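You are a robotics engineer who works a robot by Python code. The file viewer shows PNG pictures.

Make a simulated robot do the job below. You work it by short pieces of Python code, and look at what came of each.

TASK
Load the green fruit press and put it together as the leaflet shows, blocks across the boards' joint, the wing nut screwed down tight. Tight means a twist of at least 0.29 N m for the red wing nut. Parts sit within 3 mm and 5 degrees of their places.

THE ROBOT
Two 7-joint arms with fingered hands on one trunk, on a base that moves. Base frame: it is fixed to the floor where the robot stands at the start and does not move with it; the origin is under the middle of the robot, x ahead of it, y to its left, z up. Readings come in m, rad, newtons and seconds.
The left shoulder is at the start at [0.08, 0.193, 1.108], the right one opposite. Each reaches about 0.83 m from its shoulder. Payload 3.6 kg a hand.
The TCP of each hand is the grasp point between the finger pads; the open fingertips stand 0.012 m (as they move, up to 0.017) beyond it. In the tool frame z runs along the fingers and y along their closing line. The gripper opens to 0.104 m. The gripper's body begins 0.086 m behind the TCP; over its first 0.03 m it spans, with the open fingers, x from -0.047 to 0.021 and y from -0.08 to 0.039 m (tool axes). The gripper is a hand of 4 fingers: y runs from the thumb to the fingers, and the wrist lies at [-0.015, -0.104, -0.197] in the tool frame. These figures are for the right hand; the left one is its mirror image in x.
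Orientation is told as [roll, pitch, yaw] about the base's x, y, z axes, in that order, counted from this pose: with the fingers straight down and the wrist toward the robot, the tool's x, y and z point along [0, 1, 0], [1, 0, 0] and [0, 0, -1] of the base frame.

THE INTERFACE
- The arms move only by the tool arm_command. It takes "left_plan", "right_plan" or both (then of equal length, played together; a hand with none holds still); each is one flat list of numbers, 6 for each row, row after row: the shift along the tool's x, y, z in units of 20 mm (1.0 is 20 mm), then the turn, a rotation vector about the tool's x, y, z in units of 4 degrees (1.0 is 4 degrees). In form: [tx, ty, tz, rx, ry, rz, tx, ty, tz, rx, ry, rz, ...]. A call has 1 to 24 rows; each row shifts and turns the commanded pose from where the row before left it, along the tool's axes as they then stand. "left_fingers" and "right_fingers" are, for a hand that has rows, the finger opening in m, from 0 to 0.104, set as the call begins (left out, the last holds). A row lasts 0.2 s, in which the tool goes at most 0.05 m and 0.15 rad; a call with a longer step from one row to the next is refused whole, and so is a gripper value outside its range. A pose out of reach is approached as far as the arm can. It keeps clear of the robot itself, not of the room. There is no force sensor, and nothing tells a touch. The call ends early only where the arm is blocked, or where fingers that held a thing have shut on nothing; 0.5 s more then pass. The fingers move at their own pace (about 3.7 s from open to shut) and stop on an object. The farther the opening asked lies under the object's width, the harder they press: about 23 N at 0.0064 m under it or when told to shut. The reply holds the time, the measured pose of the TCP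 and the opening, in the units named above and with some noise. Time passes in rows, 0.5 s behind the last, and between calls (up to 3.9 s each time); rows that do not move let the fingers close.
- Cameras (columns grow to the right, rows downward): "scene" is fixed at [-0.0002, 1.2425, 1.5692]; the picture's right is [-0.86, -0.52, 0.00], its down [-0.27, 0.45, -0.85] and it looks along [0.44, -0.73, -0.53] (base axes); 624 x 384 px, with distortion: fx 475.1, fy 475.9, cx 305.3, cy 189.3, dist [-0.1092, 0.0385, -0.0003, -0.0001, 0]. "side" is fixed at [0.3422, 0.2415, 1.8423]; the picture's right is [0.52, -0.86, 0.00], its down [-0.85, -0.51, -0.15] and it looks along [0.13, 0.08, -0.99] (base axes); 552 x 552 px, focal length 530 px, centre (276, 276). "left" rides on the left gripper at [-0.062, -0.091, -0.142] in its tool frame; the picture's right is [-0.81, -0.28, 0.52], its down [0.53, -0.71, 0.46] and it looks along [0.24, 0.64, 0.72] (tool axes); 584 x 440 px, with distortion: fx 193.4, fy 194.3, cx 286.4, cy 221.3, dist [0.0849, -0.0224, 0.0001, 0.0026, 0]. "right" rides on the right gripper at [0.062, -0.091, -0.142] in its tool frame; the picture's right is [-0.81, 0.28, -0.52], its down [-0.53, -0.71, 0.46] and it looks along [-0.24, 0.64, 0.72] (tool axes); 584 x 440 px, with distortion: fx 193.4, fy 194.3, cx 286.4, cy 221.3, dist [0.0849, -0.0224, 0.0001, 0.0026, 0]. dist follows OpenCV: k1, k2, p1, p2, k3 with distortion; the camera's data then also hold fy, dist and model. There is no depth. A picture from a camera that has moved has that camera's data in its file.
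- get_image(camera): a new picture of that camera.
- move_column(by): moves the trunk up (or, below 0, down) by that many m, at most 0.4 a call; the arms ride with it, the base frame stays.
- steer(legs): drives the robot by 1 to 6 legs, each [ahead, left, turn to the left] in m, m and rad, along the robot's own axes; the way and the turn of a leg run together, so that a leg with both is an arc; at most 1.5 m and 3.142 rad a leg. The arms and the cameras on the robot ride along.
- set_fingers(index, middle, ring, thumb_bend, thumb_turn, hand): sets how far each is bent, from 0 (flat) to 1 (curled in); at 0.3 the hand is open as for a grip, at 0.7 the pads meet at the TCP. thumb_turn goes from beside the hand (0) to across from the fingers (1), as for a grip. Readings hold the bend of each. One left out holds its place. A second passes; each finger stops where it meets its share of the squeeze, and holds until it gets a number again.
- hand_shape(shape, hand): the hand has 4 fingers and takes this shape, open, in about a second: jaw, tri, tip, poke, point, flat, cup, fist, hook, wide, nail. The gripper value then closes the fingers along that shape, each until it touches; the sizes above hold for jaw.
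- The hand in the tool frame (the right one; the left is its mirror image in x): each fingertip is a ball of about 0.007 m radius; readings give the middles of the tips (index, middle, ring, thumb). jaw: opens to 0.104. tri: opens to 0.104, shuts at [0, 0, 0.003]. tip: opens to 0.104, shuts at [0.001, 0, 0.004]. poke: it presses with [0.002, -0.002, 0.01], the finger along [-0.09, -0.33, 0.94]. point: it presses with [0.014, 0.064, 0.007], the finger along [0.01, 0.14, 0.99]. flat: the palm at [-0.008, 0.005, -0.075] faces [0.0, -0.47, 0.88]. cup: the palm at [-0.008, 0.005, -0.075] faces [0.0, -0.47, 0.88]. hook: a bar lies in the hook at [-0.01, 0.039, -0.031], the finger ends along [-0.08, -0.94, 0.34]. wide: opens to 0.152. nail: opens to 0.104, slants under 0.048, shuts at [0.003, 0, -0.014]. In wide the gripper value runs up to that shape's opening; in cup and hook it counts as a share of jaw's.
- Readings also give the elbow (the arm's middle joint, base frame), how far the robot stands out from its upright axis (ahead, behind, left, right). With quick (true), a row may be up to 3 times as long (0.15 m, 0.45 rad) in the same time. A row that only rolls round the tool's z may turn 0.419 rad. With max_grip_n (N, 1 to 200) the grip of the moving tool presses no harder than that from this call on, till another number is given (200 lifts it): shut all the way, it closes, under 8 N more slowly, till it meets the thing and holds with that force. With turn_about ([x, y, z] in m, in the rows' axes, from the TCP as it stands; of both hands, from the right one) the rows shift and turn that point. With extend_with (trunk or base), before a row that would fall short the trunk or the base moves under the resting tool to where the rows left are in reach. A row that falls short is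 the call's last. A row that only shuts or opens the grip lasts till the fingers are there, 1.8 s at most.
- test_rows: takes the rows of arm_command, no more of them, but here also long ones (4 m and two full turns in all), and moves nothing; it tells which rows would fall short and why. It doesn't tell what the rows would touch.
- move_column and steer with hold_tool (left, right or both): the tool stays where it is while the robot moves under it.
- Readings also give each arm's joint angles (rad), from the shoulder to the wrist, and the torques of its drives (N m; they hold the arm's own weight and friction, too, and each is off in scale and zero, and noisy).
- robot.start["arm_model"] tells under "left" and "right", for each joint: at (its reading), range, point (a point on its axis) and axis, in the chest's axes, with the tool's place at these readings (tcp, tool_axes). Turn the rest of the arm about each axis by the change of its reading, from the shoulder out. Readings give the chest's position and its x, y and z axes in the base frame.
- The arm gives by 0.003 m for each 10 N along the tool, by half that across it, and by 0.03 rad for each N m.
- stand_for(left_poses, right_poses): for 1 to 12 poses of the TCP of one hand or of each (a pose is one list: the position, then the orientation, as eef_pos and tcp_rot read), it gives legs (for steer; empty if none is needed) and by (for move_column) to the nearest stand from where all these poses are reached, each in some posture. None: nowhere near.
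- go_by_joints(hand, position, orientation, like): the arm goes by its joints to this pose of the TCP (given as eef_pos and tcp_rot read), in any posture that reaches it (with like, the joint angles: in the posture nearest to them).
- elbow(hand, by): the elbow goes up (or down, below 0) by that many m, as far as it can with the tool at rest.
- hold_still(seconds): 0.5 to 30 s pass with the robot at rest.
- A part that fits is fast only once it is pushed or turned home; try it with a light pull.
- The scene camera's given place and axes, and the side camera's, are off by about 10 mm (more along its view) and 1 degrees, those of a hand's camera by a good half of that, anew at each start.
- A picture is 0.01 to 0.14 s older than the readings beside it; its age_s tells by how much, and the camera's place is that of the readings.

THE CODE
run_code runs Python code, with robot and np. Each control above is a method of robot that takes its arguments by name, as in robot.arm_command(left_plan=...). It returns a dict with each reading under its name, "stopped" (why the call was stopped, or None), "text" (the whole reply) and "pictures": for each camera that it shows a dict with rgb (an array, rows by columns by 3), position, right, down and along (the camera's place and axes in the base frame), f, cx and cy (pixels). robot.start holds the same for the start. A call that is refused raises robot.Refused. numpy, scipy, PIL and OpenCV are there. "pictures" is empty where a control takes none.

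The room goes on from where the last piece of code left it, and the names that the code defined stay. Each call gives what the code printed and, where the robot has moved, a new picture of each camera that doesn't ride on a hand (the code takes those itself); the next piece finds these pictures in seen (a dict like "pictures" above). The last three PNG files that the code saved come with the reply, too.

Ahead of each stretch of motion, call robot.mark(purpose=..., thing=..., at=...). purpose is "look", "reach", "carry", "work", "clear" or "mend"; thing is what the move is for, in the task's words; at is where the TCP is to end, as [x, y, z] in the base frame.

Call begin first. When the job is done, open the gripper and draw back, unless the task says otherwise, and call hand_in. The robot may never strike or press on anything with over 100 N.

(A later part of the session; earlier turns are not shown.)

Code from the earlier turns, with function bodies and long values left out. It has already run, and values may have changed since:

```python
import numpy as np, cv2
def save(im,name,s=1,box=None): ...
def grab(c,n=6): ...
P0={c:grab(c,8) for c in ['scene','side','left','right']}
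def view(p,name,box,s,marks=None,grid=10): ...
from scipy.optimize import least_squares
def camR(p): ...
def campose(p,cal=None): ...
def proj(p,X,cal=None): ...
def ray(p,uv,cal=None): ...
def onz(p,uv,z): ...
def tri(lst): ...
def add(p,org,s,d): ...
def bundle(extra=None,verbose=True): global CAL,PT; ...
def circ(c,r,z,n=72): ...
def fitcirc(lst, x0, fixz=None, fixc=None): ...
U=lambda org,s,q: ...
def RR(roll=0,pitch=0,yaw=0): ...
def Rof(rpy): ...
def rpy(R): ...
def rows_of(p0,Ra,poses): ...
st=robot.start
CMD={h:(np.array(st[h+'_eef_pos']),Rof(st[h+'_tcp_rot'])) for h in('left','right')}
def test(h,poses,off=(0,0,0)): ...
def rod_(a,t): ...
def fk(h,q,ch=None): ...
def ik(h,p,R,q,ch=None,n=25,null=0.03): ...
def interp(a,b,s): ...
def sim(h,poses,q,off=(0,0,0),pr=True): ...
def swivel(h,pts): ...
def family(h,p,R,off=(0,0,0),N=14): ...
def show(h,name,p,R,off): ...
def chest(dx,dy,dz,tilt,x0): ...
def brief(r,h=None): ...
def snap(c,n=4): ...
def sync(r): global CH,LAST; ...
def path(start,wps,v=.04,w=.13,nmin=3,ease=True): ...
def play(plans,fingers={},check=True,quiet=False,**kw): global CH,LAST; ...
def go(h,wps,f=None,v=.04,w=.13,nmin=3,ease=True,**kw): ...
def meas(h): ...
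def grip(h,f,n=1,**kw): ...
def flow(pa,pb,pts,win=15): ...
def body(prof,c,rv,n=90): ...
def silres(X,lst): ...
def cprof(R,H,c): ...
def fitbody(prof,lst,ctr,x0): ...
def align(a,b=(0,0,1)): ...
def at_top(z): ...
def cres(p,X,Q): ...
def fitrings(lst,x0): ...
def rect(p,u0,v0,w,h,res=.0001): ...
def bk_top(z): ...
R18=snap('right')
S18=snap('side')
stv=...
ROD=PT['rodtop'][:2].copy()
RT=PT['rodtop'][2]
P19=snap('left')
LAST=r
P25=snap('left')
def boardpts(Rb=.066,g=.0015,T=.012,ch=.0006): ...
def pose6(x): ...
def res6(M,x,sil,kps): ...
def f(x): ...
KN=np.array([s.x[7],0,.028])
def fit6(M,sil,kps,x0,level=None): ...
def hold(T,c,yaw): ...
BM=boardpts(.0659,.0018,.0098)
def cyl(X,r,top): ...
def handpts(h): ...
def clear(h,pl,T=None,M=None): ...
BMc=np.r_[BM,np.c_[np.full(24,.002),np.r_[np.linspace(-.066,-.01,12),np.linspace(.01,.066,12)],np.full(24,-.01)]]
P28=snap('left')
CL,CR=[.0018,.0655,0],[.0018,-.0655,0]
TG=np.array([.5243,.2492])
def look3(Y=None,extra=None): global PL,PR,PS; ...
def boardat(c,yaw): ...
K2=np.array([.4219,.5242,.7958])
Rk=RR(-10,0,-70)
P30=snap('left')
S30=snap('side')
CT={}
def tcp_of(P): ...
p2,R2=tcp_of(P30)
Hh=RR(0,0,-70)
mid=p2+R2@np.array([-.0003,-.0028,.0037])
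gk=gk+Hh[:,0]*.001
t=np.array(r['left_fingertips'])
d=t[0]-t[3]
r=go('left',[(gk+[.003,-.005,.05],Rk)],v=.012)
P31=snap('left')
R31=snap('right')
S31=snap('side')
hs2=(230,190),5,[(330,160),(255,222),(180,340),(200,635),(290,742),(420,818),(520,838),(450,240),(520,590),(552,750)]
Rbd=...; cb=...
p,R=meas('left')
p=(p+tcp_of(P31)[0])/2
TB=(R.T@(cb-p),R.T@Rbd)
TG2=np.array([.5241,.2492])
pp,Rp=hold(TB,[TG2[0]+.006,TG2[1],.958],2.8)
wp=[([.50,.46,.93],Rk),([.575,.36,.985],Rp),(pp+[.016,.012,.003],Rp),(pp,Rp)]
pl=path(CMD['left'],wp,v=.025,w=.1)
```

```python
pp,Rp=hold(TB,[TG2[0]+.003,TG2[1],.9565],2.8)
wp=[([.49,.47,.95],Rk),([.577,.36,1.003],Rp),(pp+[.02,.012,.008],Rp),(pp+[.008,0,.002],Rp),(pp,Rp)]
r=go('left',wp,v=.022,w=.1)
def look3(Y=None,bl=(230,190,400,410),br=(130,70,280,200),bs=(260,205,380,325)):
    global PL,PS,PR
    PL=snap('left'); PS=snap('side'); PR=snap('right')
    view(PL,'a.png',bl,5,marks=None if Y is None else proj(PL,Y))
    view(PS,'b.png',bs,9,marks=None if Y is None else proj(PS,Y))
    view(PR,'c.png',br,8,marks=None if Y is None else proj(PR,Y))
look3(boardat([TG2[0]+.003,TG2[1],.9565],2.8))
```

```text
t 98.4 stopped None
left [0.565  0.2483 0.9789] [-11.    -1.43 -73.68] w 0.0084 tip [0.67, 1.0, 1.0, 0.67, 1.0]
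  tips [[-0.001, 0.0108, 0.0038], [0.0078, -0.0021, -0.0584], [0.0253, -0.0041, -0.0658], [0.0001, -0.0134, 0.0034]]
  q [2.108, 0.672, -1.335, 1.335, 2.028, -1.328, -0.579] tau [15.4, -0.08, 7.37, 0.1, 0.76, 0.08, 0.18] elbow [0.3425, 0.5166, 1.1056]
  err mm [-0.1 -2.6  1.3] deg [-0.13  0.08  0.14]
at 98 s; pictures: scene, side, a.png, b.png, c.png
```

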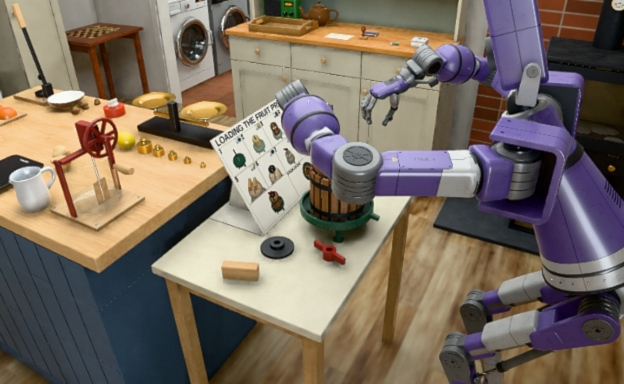

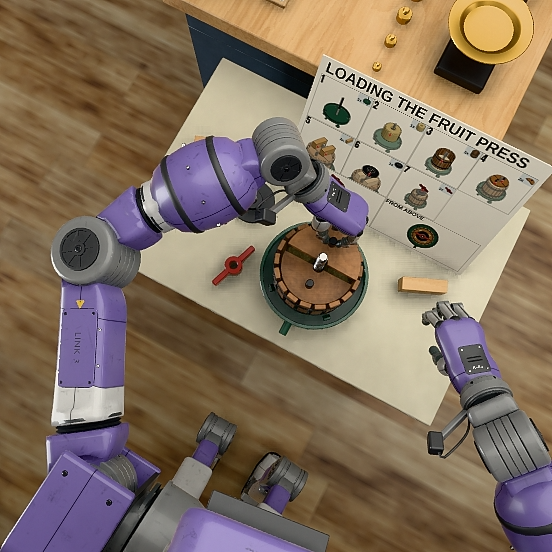

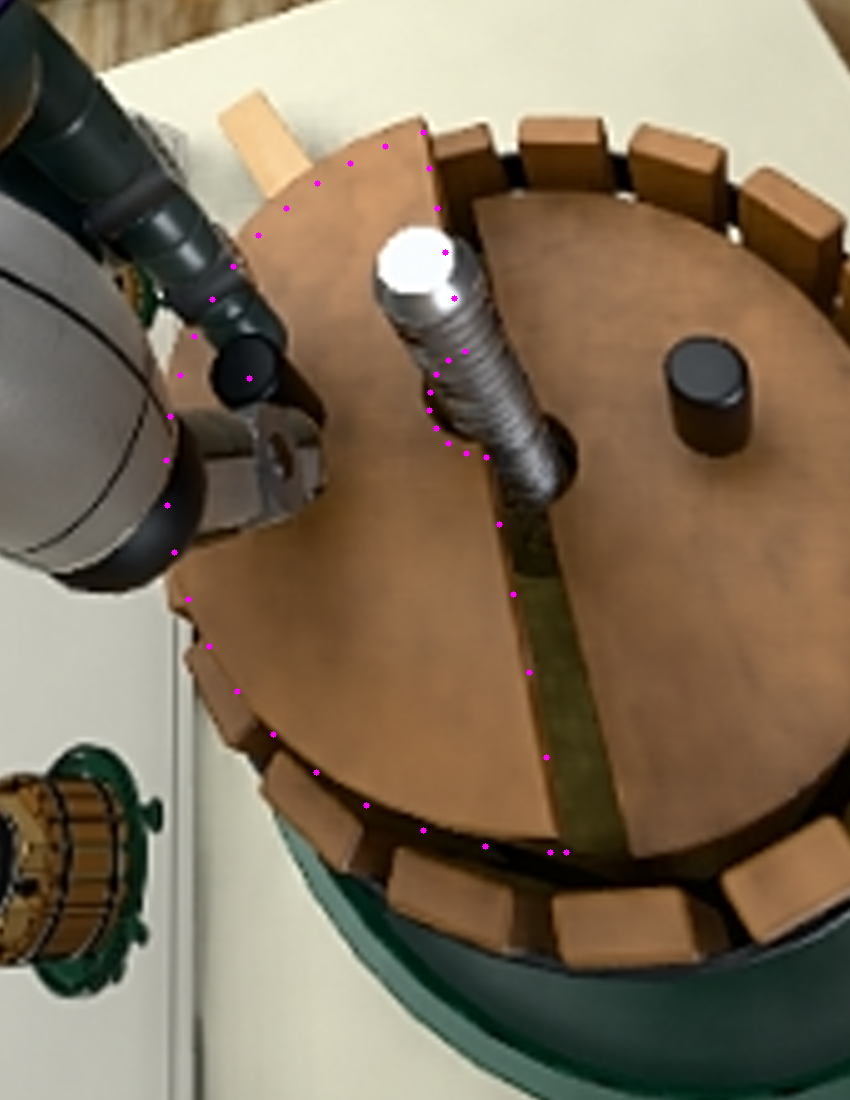

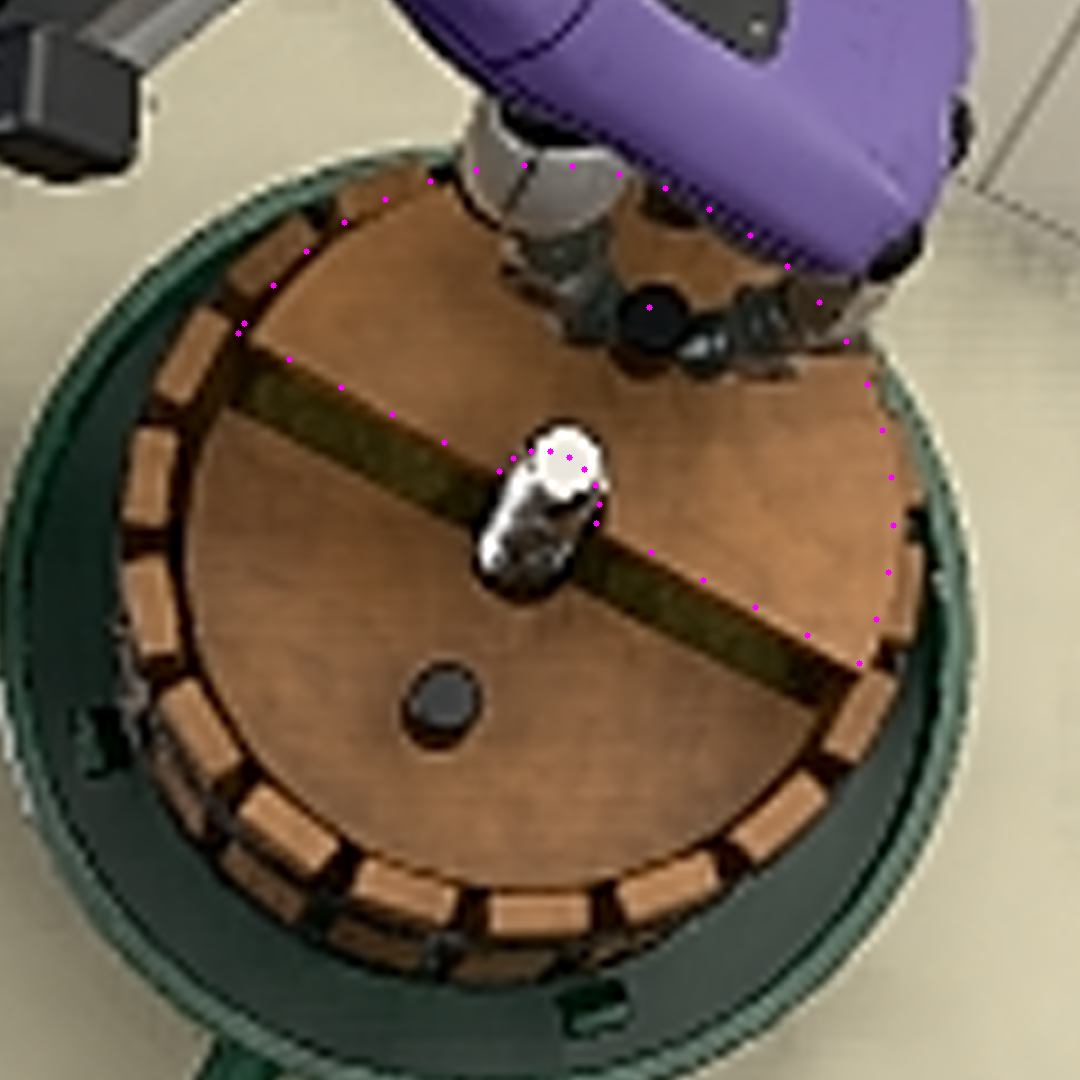

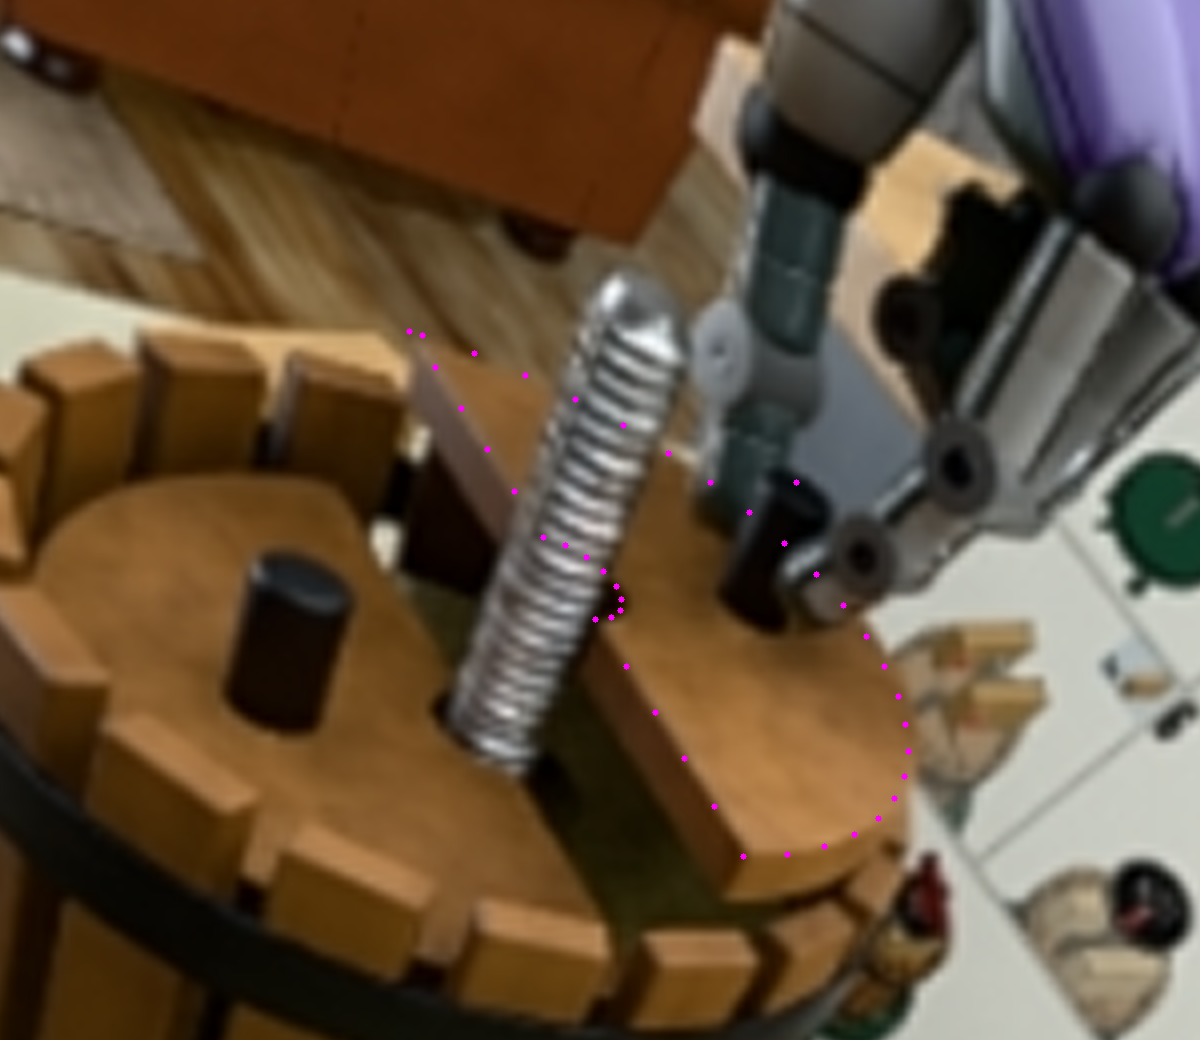

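```python
c1,R1=fit6(BM,[(PS,(260,205),9,[(300,441),(450,517),(620,608),(760,682),(184,540),(220,705),(350,838),(540,886),(720,820)])],[(PS,(260,205),9,KN,(446,697)),(PR,(130,70),8,KN,(302,584))],[*TG,.921,0,0,np.pi],level=.002)
K1P=c1+R1@KN; print('knob1',K1P)
def localcam(P,pairs):
    def f(x):
        Q=dict(P); Q['position']=np.array(P['position'])+x
        return np.r_[np.concatenate([proj(Q,X)-uv for X,uv in pairs]),x/.003]
    s=least_squares(f,np.zeros(3),x_scale=.001); print('cam shift',s.x,s.fun.round(1)); Q=dict(P); Q['position']=np.array(P['position'])+s.x; return Q
STV=np.array([onz(S18,U((250,205),8,q),.9405) for q in stv])
def near_stave(P,uv): return STV[np.argmin(np.linalg.norm(proj(P,STV)-uv,axis=1))],uv
o=(230,190)
PLc=localcam(PL,[(np.array([*ROD,RT]),U(o,5,(415,260))),(K1P,U(o,5,(707,368)))]+[near_stave(PL,U(o,5,q)) for q in [(561,131),(680,146),(800,203),(625,926),(460,895)]])
x0=[.527,.248,.957,0,0,.05]
sS=(PS,(260,205),9,[(330,381),(450,443),(650,555),(800,642),(300,262),(380,206),(902,520),(888,420)]); sR=(PR,(130,70),8,[(470,358),(910,740),(875,860),(780,897),(640,762),(450,468)])
kS=[(PS,(260,205),9,KN,(655,318)),(PS,(260,205),9,CL,(247,337)),(PR,(130,70),8,CR,(746,859))]
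ca,Ra=fit6(BM,[sS,sR],kS,x0,level=.02)
cb,Rb_=fit6(BM,[sS,sR,(PLc,o,5,[(330,155),(255,218),(180,337),(200,632),(290,741),(420,815)])],kS+[(PLc,o,5,KN,(245,368)),(PLc,o,5,CR,(420,116)),(PLc,o,5,CL,(555,836))],x0,level=.02)
```

```text
pos [0.5253 0.2492 0.9189] tilt [ 0. -0.] yaw 183.2 res [ 0.2  0.5  0.3  0.3 -0.2 -0.2 -0.5 -0.2 -0.2 -0.  -1.   0.9  0.   0.  -0.1]
knob1 [0.4894 0.2472 0.9469]
cam shift [ 0.     -0.0009 -0.0024] [ 2.  -0.6 -0.9  2.2  0.6 -0.5 -0.3 -0.1 -1.  -0.7  0.7 -0.3 -1.4  0.1  0.  -0.3 -0.8]
pos [0.528  0.2478 0.9552] tilt [-0.2 -0.4] yaw 2.4 res [-0.6 -0.9 -0.5  0.1  0.3  0.1  0.2  0.1  0.4 -0.2  0.9 -0.2  0.   0.7  0.3 -1.   0.3 -0.5  0.2  0.4 -0.1 -0.3]
pos [0.5274 0.2469 0.9562] tilt [-0.7 -0.5] yaw 2.3 res [-0.8 -1.1 -0.7 -0.1  0.9  0.6 -0.3 -0.2  0.4 -0.6  0.9  0.1  0.3  0.8  0.6  0.2  0.3  0.2 -0.4 -0.6  0.5 -0.5  0.6 -0.1  0.4 -0.  -0.4 -0.6 -0.   0.6  0.
 -0.1 -0.6 -0.5]
at 98 s; pictures: none, as the robot has not moved
```

```python
cc=np.array([.5277,.2474,.956]); Rc=pose6(np.r_[cc,np.radians([-.4,-.4,2.4])])[1]
p,R=CMD['left']; TB=(R.T@(cc-p),R.T@Rc)
pp,Rp=hold(TB,[TG2[0],TG2[1]-.0005,.9525],3.0)
r=go('left',[(pp,Rp)],v=.003,ease=False,nmin=2)
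look3(boardat([*TG2,.9525],3.0))
```

```text
t 99.0 stopped None
left [0.5607 0.2522 0.9734] [-11.17  -0.97 -73.22] w 0.0084 tip [0.67, 1.0, 1.0, 0.67, 1.0]
  tips [[-0.001, 0.0108, 0.0038], [0.0078, -0.0021, -0.0584], [0.0253, -0.0041, -0.0658], [0.0, -0.0123, 0.0031]]
  q [2.101, 0.689, -1.339, 1.363, 2.019, -1.319, -0.56] tau [15.12, 0.38, 7.06, 0.54, 0.77, -0.1, 0.23] elbow [0.3388, 0.5201, 1.1064]
  err mm [-0.9 -0.2 -0.5] deg [-0.14 -0.03 -0.  ]
at 99 s; pictures: scene, side, a.png, b.png, c.png
```

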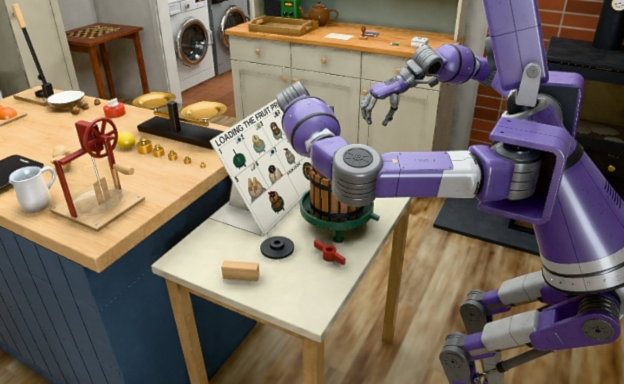

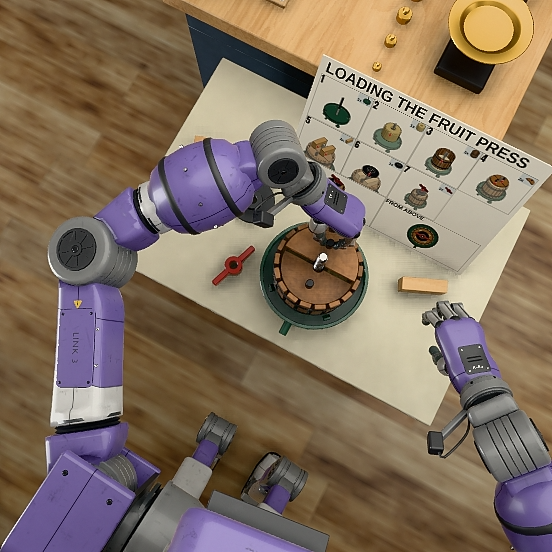

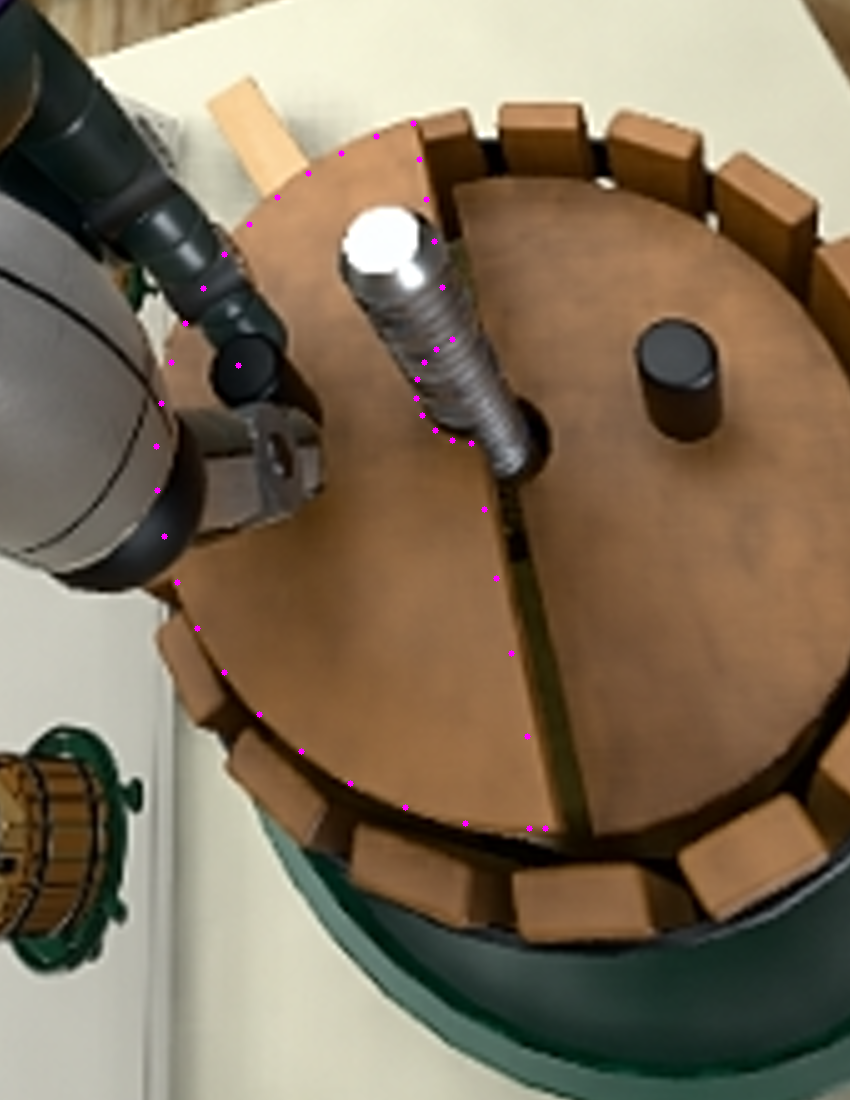

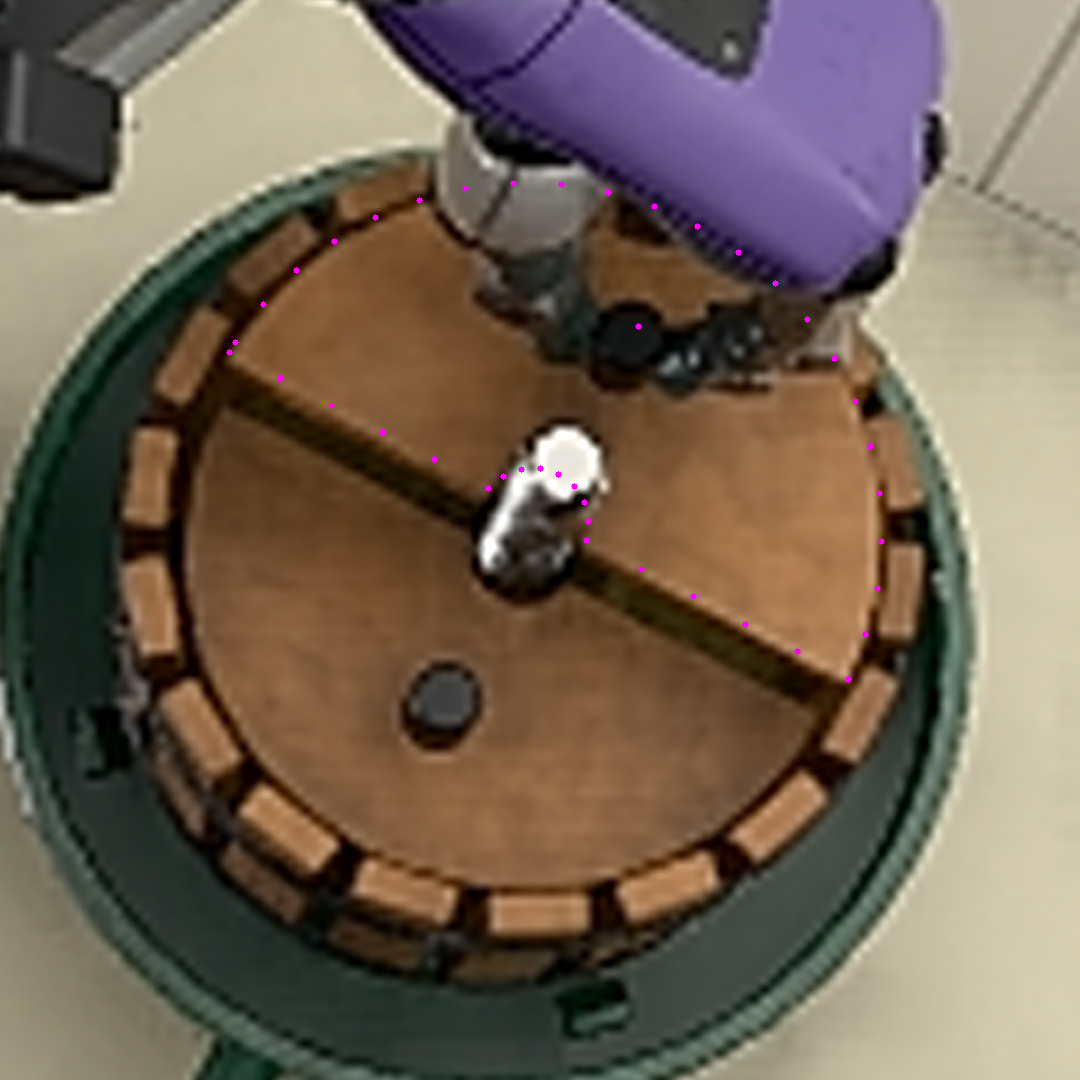

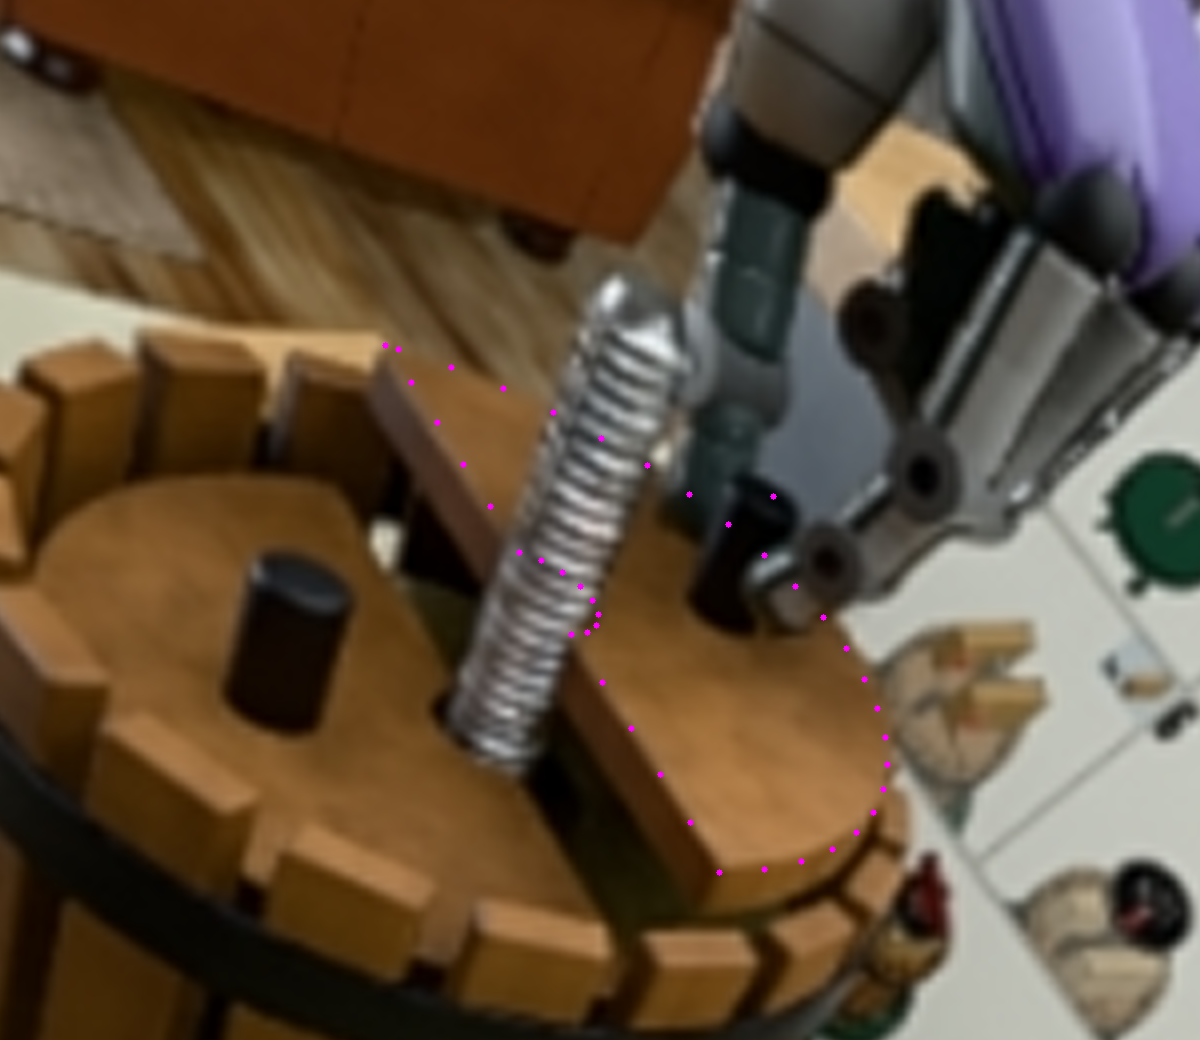

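```python
P33=PL; pc=CMD['left'][0]
r=go('left',[(pc+[.0003,0,-.012],Rp),(pc+[.0007,-.0002,-.033],Rp)],v=.005)
look3(boardat([*TG2,.92],3.0)); print(flow(P33,PL,[U(o,5,q) for q in [(245,368),(310,400),(350,600),(400,700),(330,230)]]))
```

```text
t 101.1 stopped None
left [0.5615 0.2523 0.9408] [-11.23  -0.97 -73.22] w 0.0084 tip [0.67, 1.0, 1.0, 0.67, 1.0]
  tips [[-0.001, 0.0108, 0.0038], [0.0078, -0.0021, -0.0584], [0.0253, -0.0041, -0.0658], [0.0, -0.0123, 0.0031]]
  q [2.039, 0.693, -1.34, 1.368, 1.991, -1.278, -0.592] tau [13.66, 0.11, 6.15, 0.21, 0.3, -0.02, 0.11] elbow [0.3381, 0.5267, 1.0919]
  err mm [-0.8  0.1 -0.1] deg [-0.15  0.03 -0.  ]
[[ -0.4096  -0.0921]
 [  0.313    0.1126]
 [ -0.6255  -0.6044]
 [  0.557   -0.7068]
 [-13.5643 -25.8667]]
at 101 s; pictures: scene, side, a.png, b.png, c.png
```

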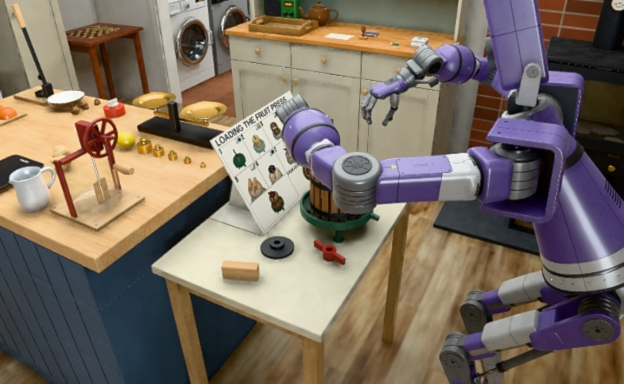

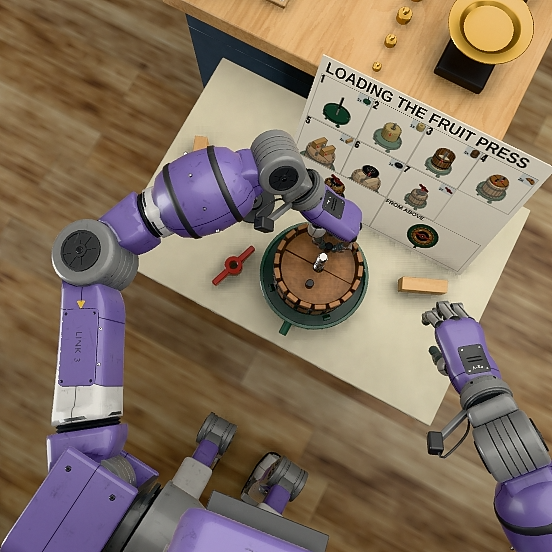

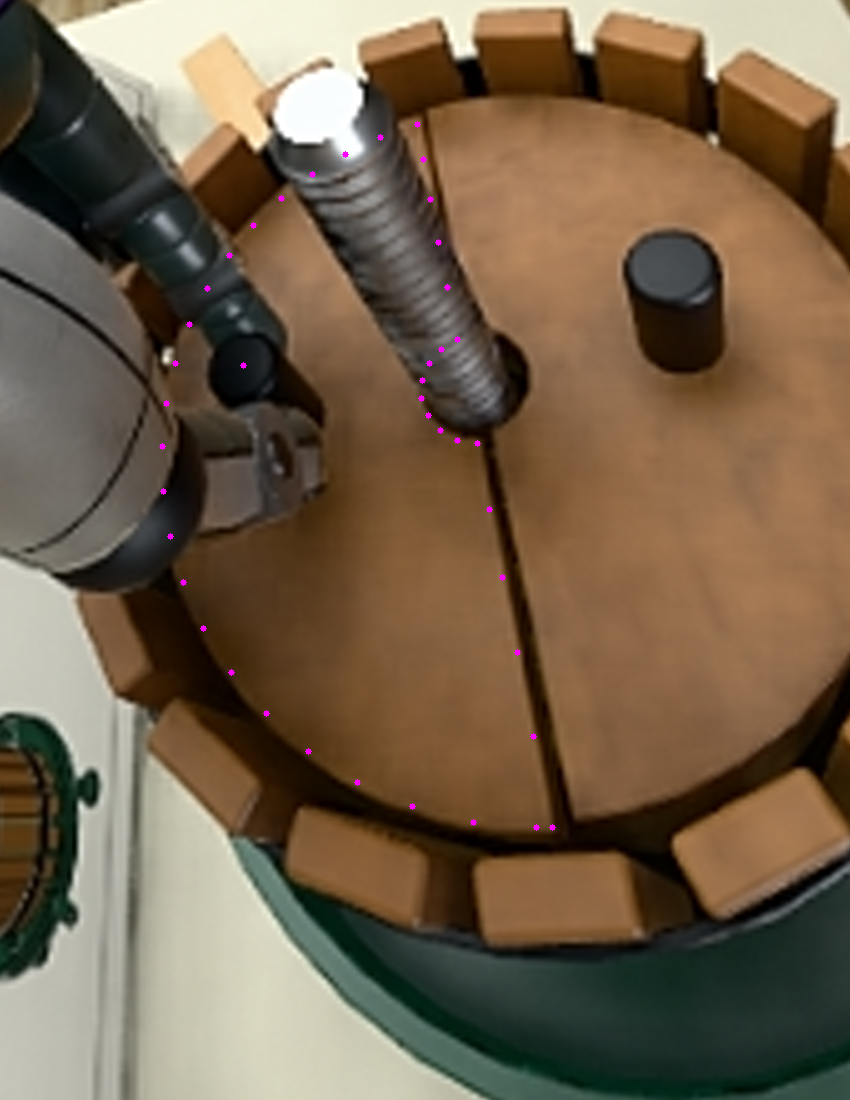

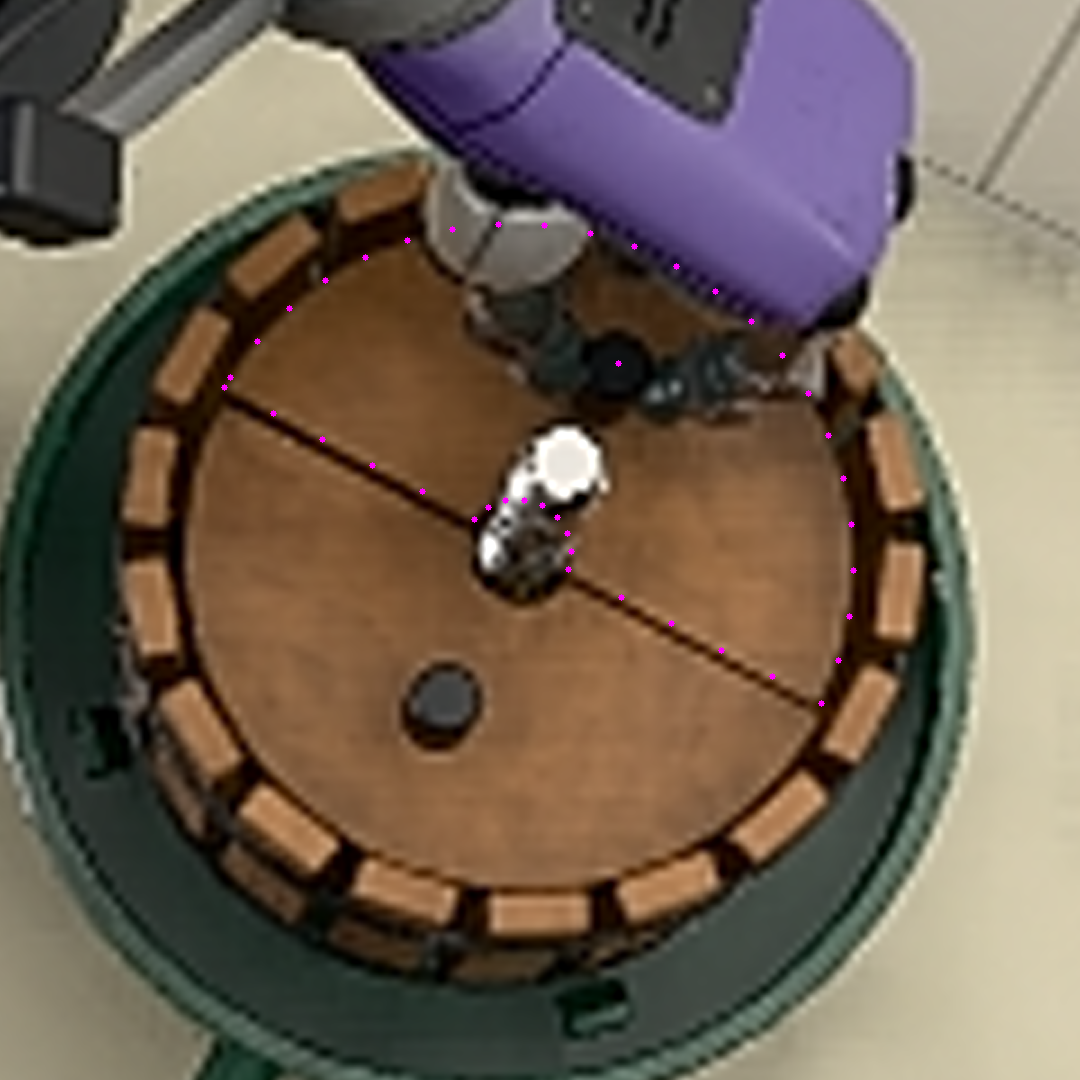

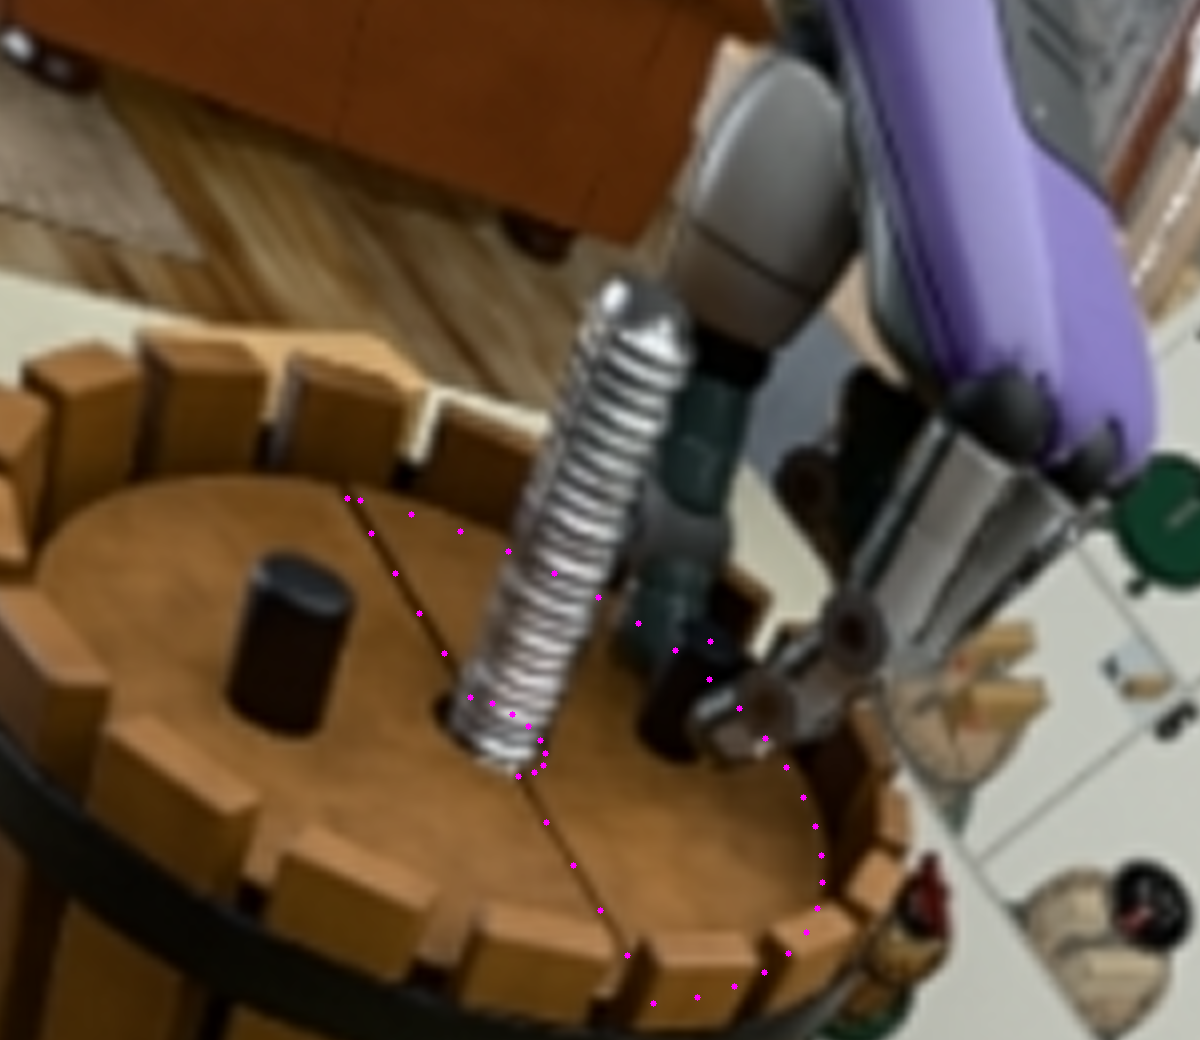

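```python
pc=CMD['left'][0]
robot.mark(purpose='clear',thing='second board',at=[float(x) for x in pc+[.005,0,.045]])
r=grip('left',0.03,1)
assert r['left_width']>.024
A=np.array([PT[k] for k in('A1','A2','A3','A4')]); AC=A.mean(0); d=A[0]+A[1]-A[2]-A[3]; AY=np.degrees(np.arctan2(d[1],d[0])); print(AC,AY)
Ra=RR(0,0,AY); ga=np.array([AC[0],AC[1],.797-.010+.004])
wp=[(pc+[.006,.004,.045],Rp),([.585,.39,.975],RR(-4,0,-35)),(ga+[0,-.003,.05],Ra),(ga+[0,0,.022],Ra)]
pl=path(CMD['left'],wp,v=.025,w=.12); print(len(pl)); clear('left',pl[:10])
robot.mark(purpose='reach',thing='first block',at=[float(x) for x in ga])
r=play({'left':pl},{'left':.104})
P34=snap('left'); p,R=meas('left'); C34=snap('scene'); S34=snap('side')
p2,R2=tcp_of(P34); tips=p2+np.array(LAST['left_fingertips'])@R2.T
view(P34,'a.png',(210,170,380,380),5,marks=proj(P34,np.r_[tips,A]))
view(S34,'b.png',(260,210,380,330),9,marks=proj(S30,np.r_[boardat([*ROD,.92],182.8),boardat([*ROD,.92],2.8)]))
```

```text
t 102.8 stopped None
left [0.5619 0.2517 0.9393] [-11.23  -0.97 -73.22] w 0.0288 tip [0.58, 0.94, 0.95, 0.59, 1.0]
  tips [[-0.0003, 0.0221, 0.0041], [0.0087, -0.0046, -0.0494], [0.0252, -0.0073, -0.0562], [0.0001, -0.023, 0.0027]]
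  q [2.037, 0.693, -1.34, 1.37, 1.99, -1.276, -0.593] tau [15.39, 0.81, 7.16, 0.54, 0.62, 0.05, 0.19] elbow [0.3381, 0.5267, 1.0919]
  err mm [-0.4 -0.5 -1.6] deg [-0.15  0.03 -0.  ]
[0.6176 0.5772 0.7971] 24.48729095500933
21
[0.563 0.252 0.95 ] yaw  -73 hand: rod 0.025 basket -0.001
[0.565 0.253 0.97 ] yaw  -73 hand: rod 0.027 basket 0.018
[0.571 0.263 0.986] yaw  -72 hand: rod 0.037 basket 0.034
[0.574 0.287 0.984] yaw  -66 hand: rod 0.045 basket 0.032
[0.577 0.309 0.983] yaw  -59 hand: rod 0.060 basket 0.031
[0.579 0.332 0.981] yaw  -52 hand: rod 0.078 basket 0.032
[0.581 0.354 0.979] yaw  -46 hand: rod 0.098 basket 0.042
[0.583 0.376 0.977] yaw  -39 hand: rod 0.120 basket 0.058
[0.586 0.397 0.974] yaw  -33 hand: rod 0.140 basket 0.077
[0.589 0.418 0.968] yaw  -26 hand: rod 0.160 basket 0.098
t 107.5 stopped None
left [0.6165 0.5743 0.8125] [-0.11  0.17 24.24] w 0.0981 tip [0.3, 0.93, 0.95, 0.34, 0.97]
  tips [[-0.0003, 0.0578, 0.0019], [0.0089, -0.0041, -0.0469], [0.0252, -0.0073, -0.0562], [-0.001, -0.0593, 0.0018]]
  q [1.974, 1.114, -1.655, 1.445, 0.979, -0.918, 1.011] tau [12.48, 2.49, 7.23, 0.01, -0.4, 0.07, 0.23] elbow [0.2407, 0.6124, 1.0778]
  err mm [-1.1 -2.9 -0.5] deg [-0.18  0.11 -0.25]
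at 107 s; pictures: scene, side, a.png, b.png
```

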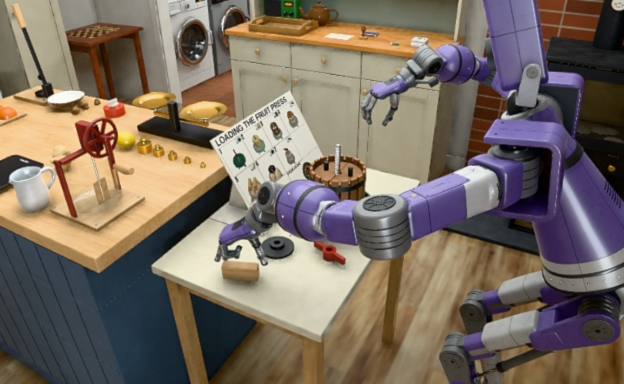

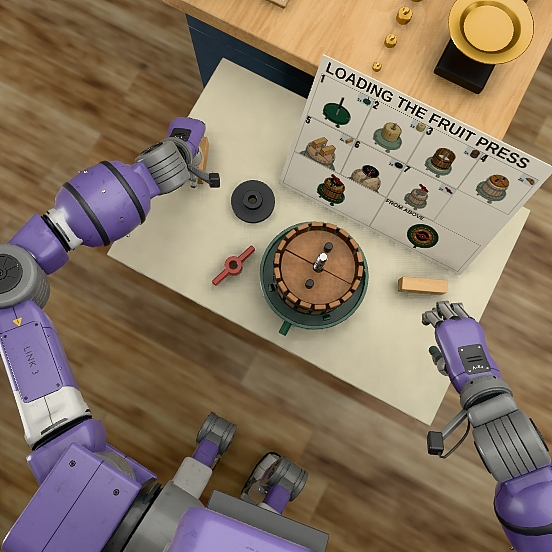

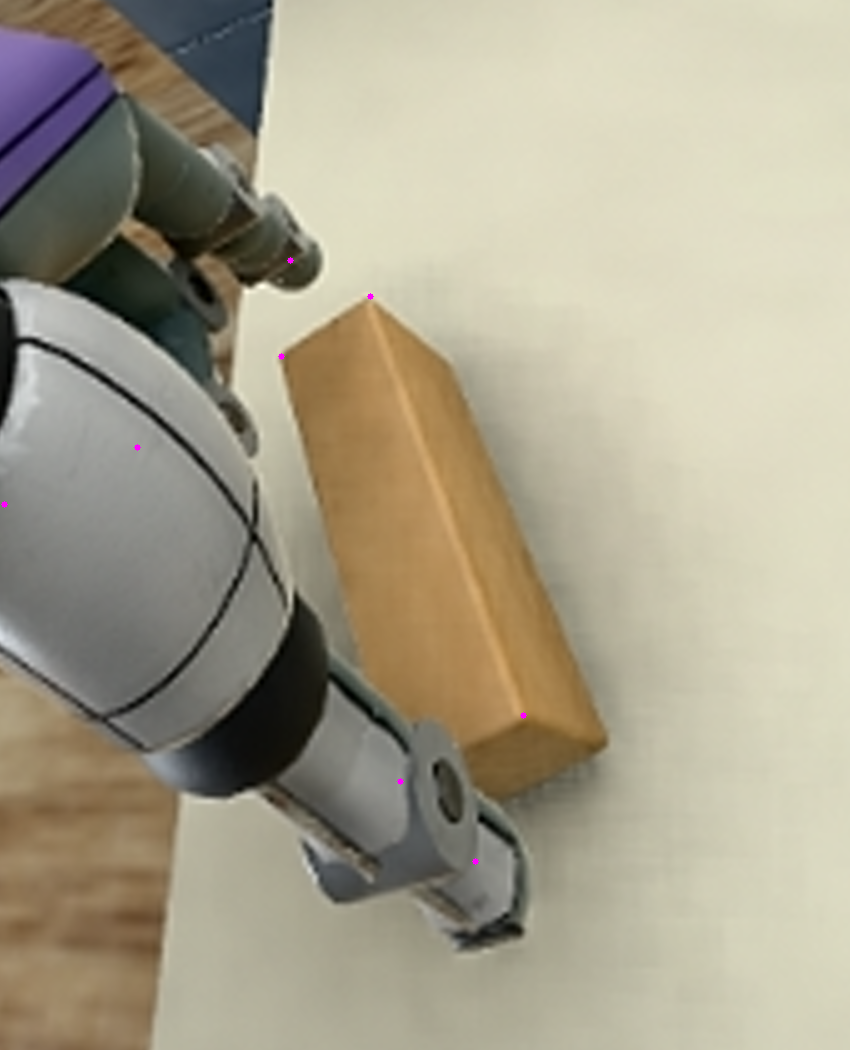

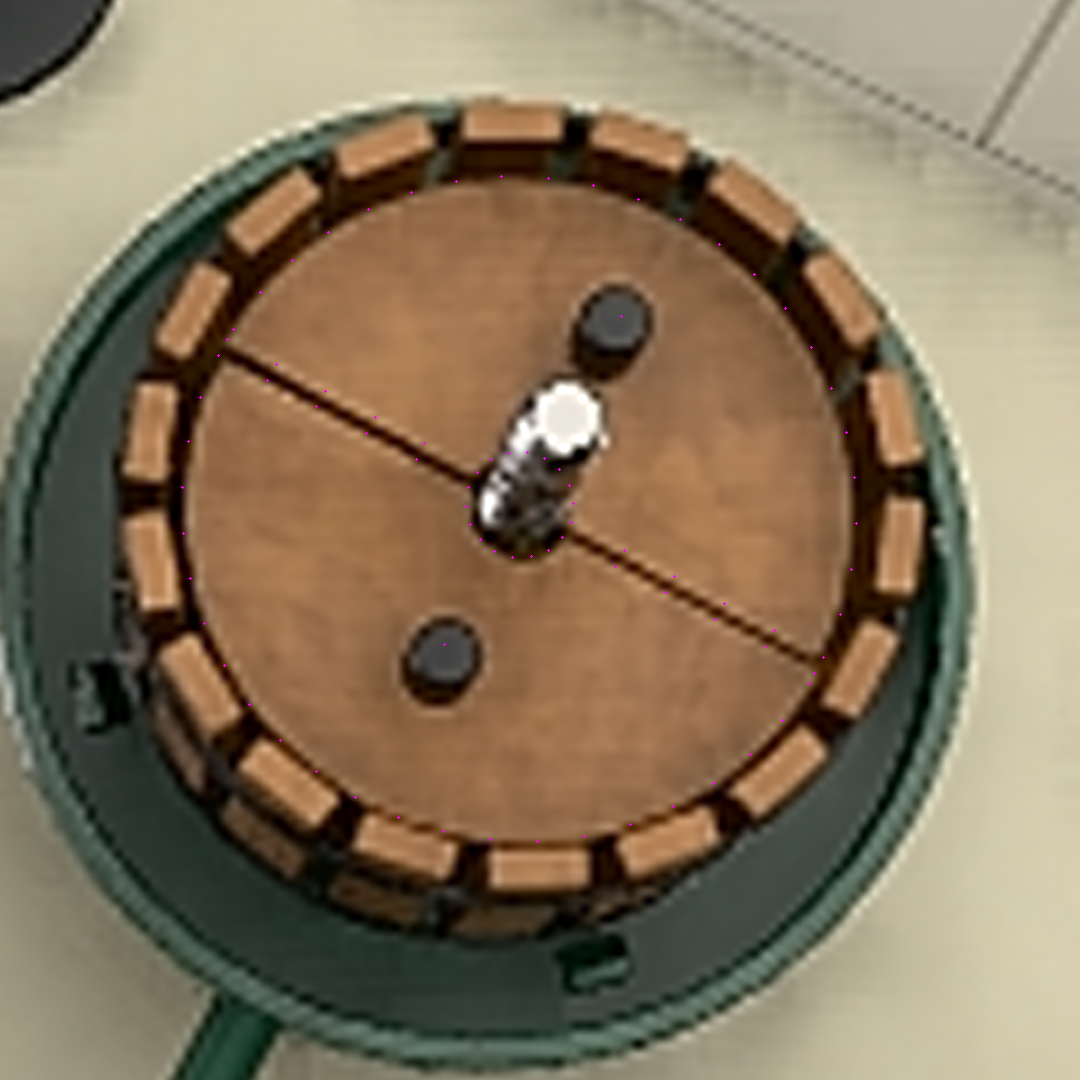

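```python
print(p2)
ga=np.array([AC[0]+.0003,AC[1]+.001,.7895])
r=go('left',[(ga,Ra)],v=.01)
r=grip('left',0.0,1,max_grip_n=14)
assert r['left_width']>.07
robot.mark(purpose='carry',thing='first block',at=[.523,.279,.952])
P35=snap('left')
r=go('left',[(ga+[-.004,-.01,.06],Ra)],v=.016)
P36=snap('left'); C36=snap('scene'); R36=snap('right')
view(P35,'a.png',(210,170,380,380),5)
view(P36,'b.png',(210,170,380,380),5)
view(C36,'c.png',(200,210,290,290),11)
```

```text
[0.6162 0.5743 0.8124]
t 108.6 stopped None
left [0.6157 0.5762 0.7901] [-0.11  0.11 24.24] w 0.0984 tip [0.3, 0.93, 0.95, 0.34, 0.97]
  tips [[-0.0003, 0.0578, 0.0019], [0.0089, -0.0041, -0.0469], [0.0252, -0.0073, -0.0562], [-0.001, -0.0593, 0.0018]]
  q [1.925, 1.098, -1.656, 1.412, 0.953, -0.869, 1.03] tau [11.96, 2.68, 6.93, -0.63, -0.31, 0.1, 0.19] elbow [0.2443, 0.6073, 1.0666]
  err mm [-2.2 -2.   0.6] deg [-0.15  0.06 -0.25]
t 109.9 stopped None
left [0.6154 0.5766 0.7903] [-0.06  0.06 24.29] w 0.0864 tip [0.36, 0.97, 0.99, 0.38, 0.98]
  tips [[0.0004, 0.0496, 0.0039], [0.0095, -0.0033, -0.0525], [0.0249, -0.0067, -0.0609], [0.0005, -0.0495, 0.0037]]
  q [1.925, 1.1, -1.656, 1.414, 0.951, -0.869, 1.031] tau [11.82, 2.9, 6.5, -0.61, -0.17, -0.15, 0.12] elbow [0.2434, 0.6102, 1.0696]
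  err mm [-2.5 -1.6  0.8] deg [-0.08  0.03 -0.19]
t 111.5 stopped None
left [0.6143 0.5661 0.8482] [-0.06  0.17 24.29] w 0.0863 tip [0.36, 1.0, 1.0, 0.38, 0.98]
  tips [[0.0004, 0.0496, 0.0039], [0.0094, -0.0024, -0.0588], [0.0246, -0.0051, -0.0652], [0.0005, -0.0495, 0.0037]]
  q [2.011, 1.14, -1.593, 1.515, 0.997, -1.021, 0.991] tau [12.99, 1.17, 8.08, -0.26, -0.33, 0.04, 0.2] elbow [0.2367, 0.6182, 1.0885]
  err mm [ 0.4 -2.1 -1.3] deg [-0.12  0.13 -0.19]
at 111 s; pictures: scene, side, a.png, b.png, c.png
```

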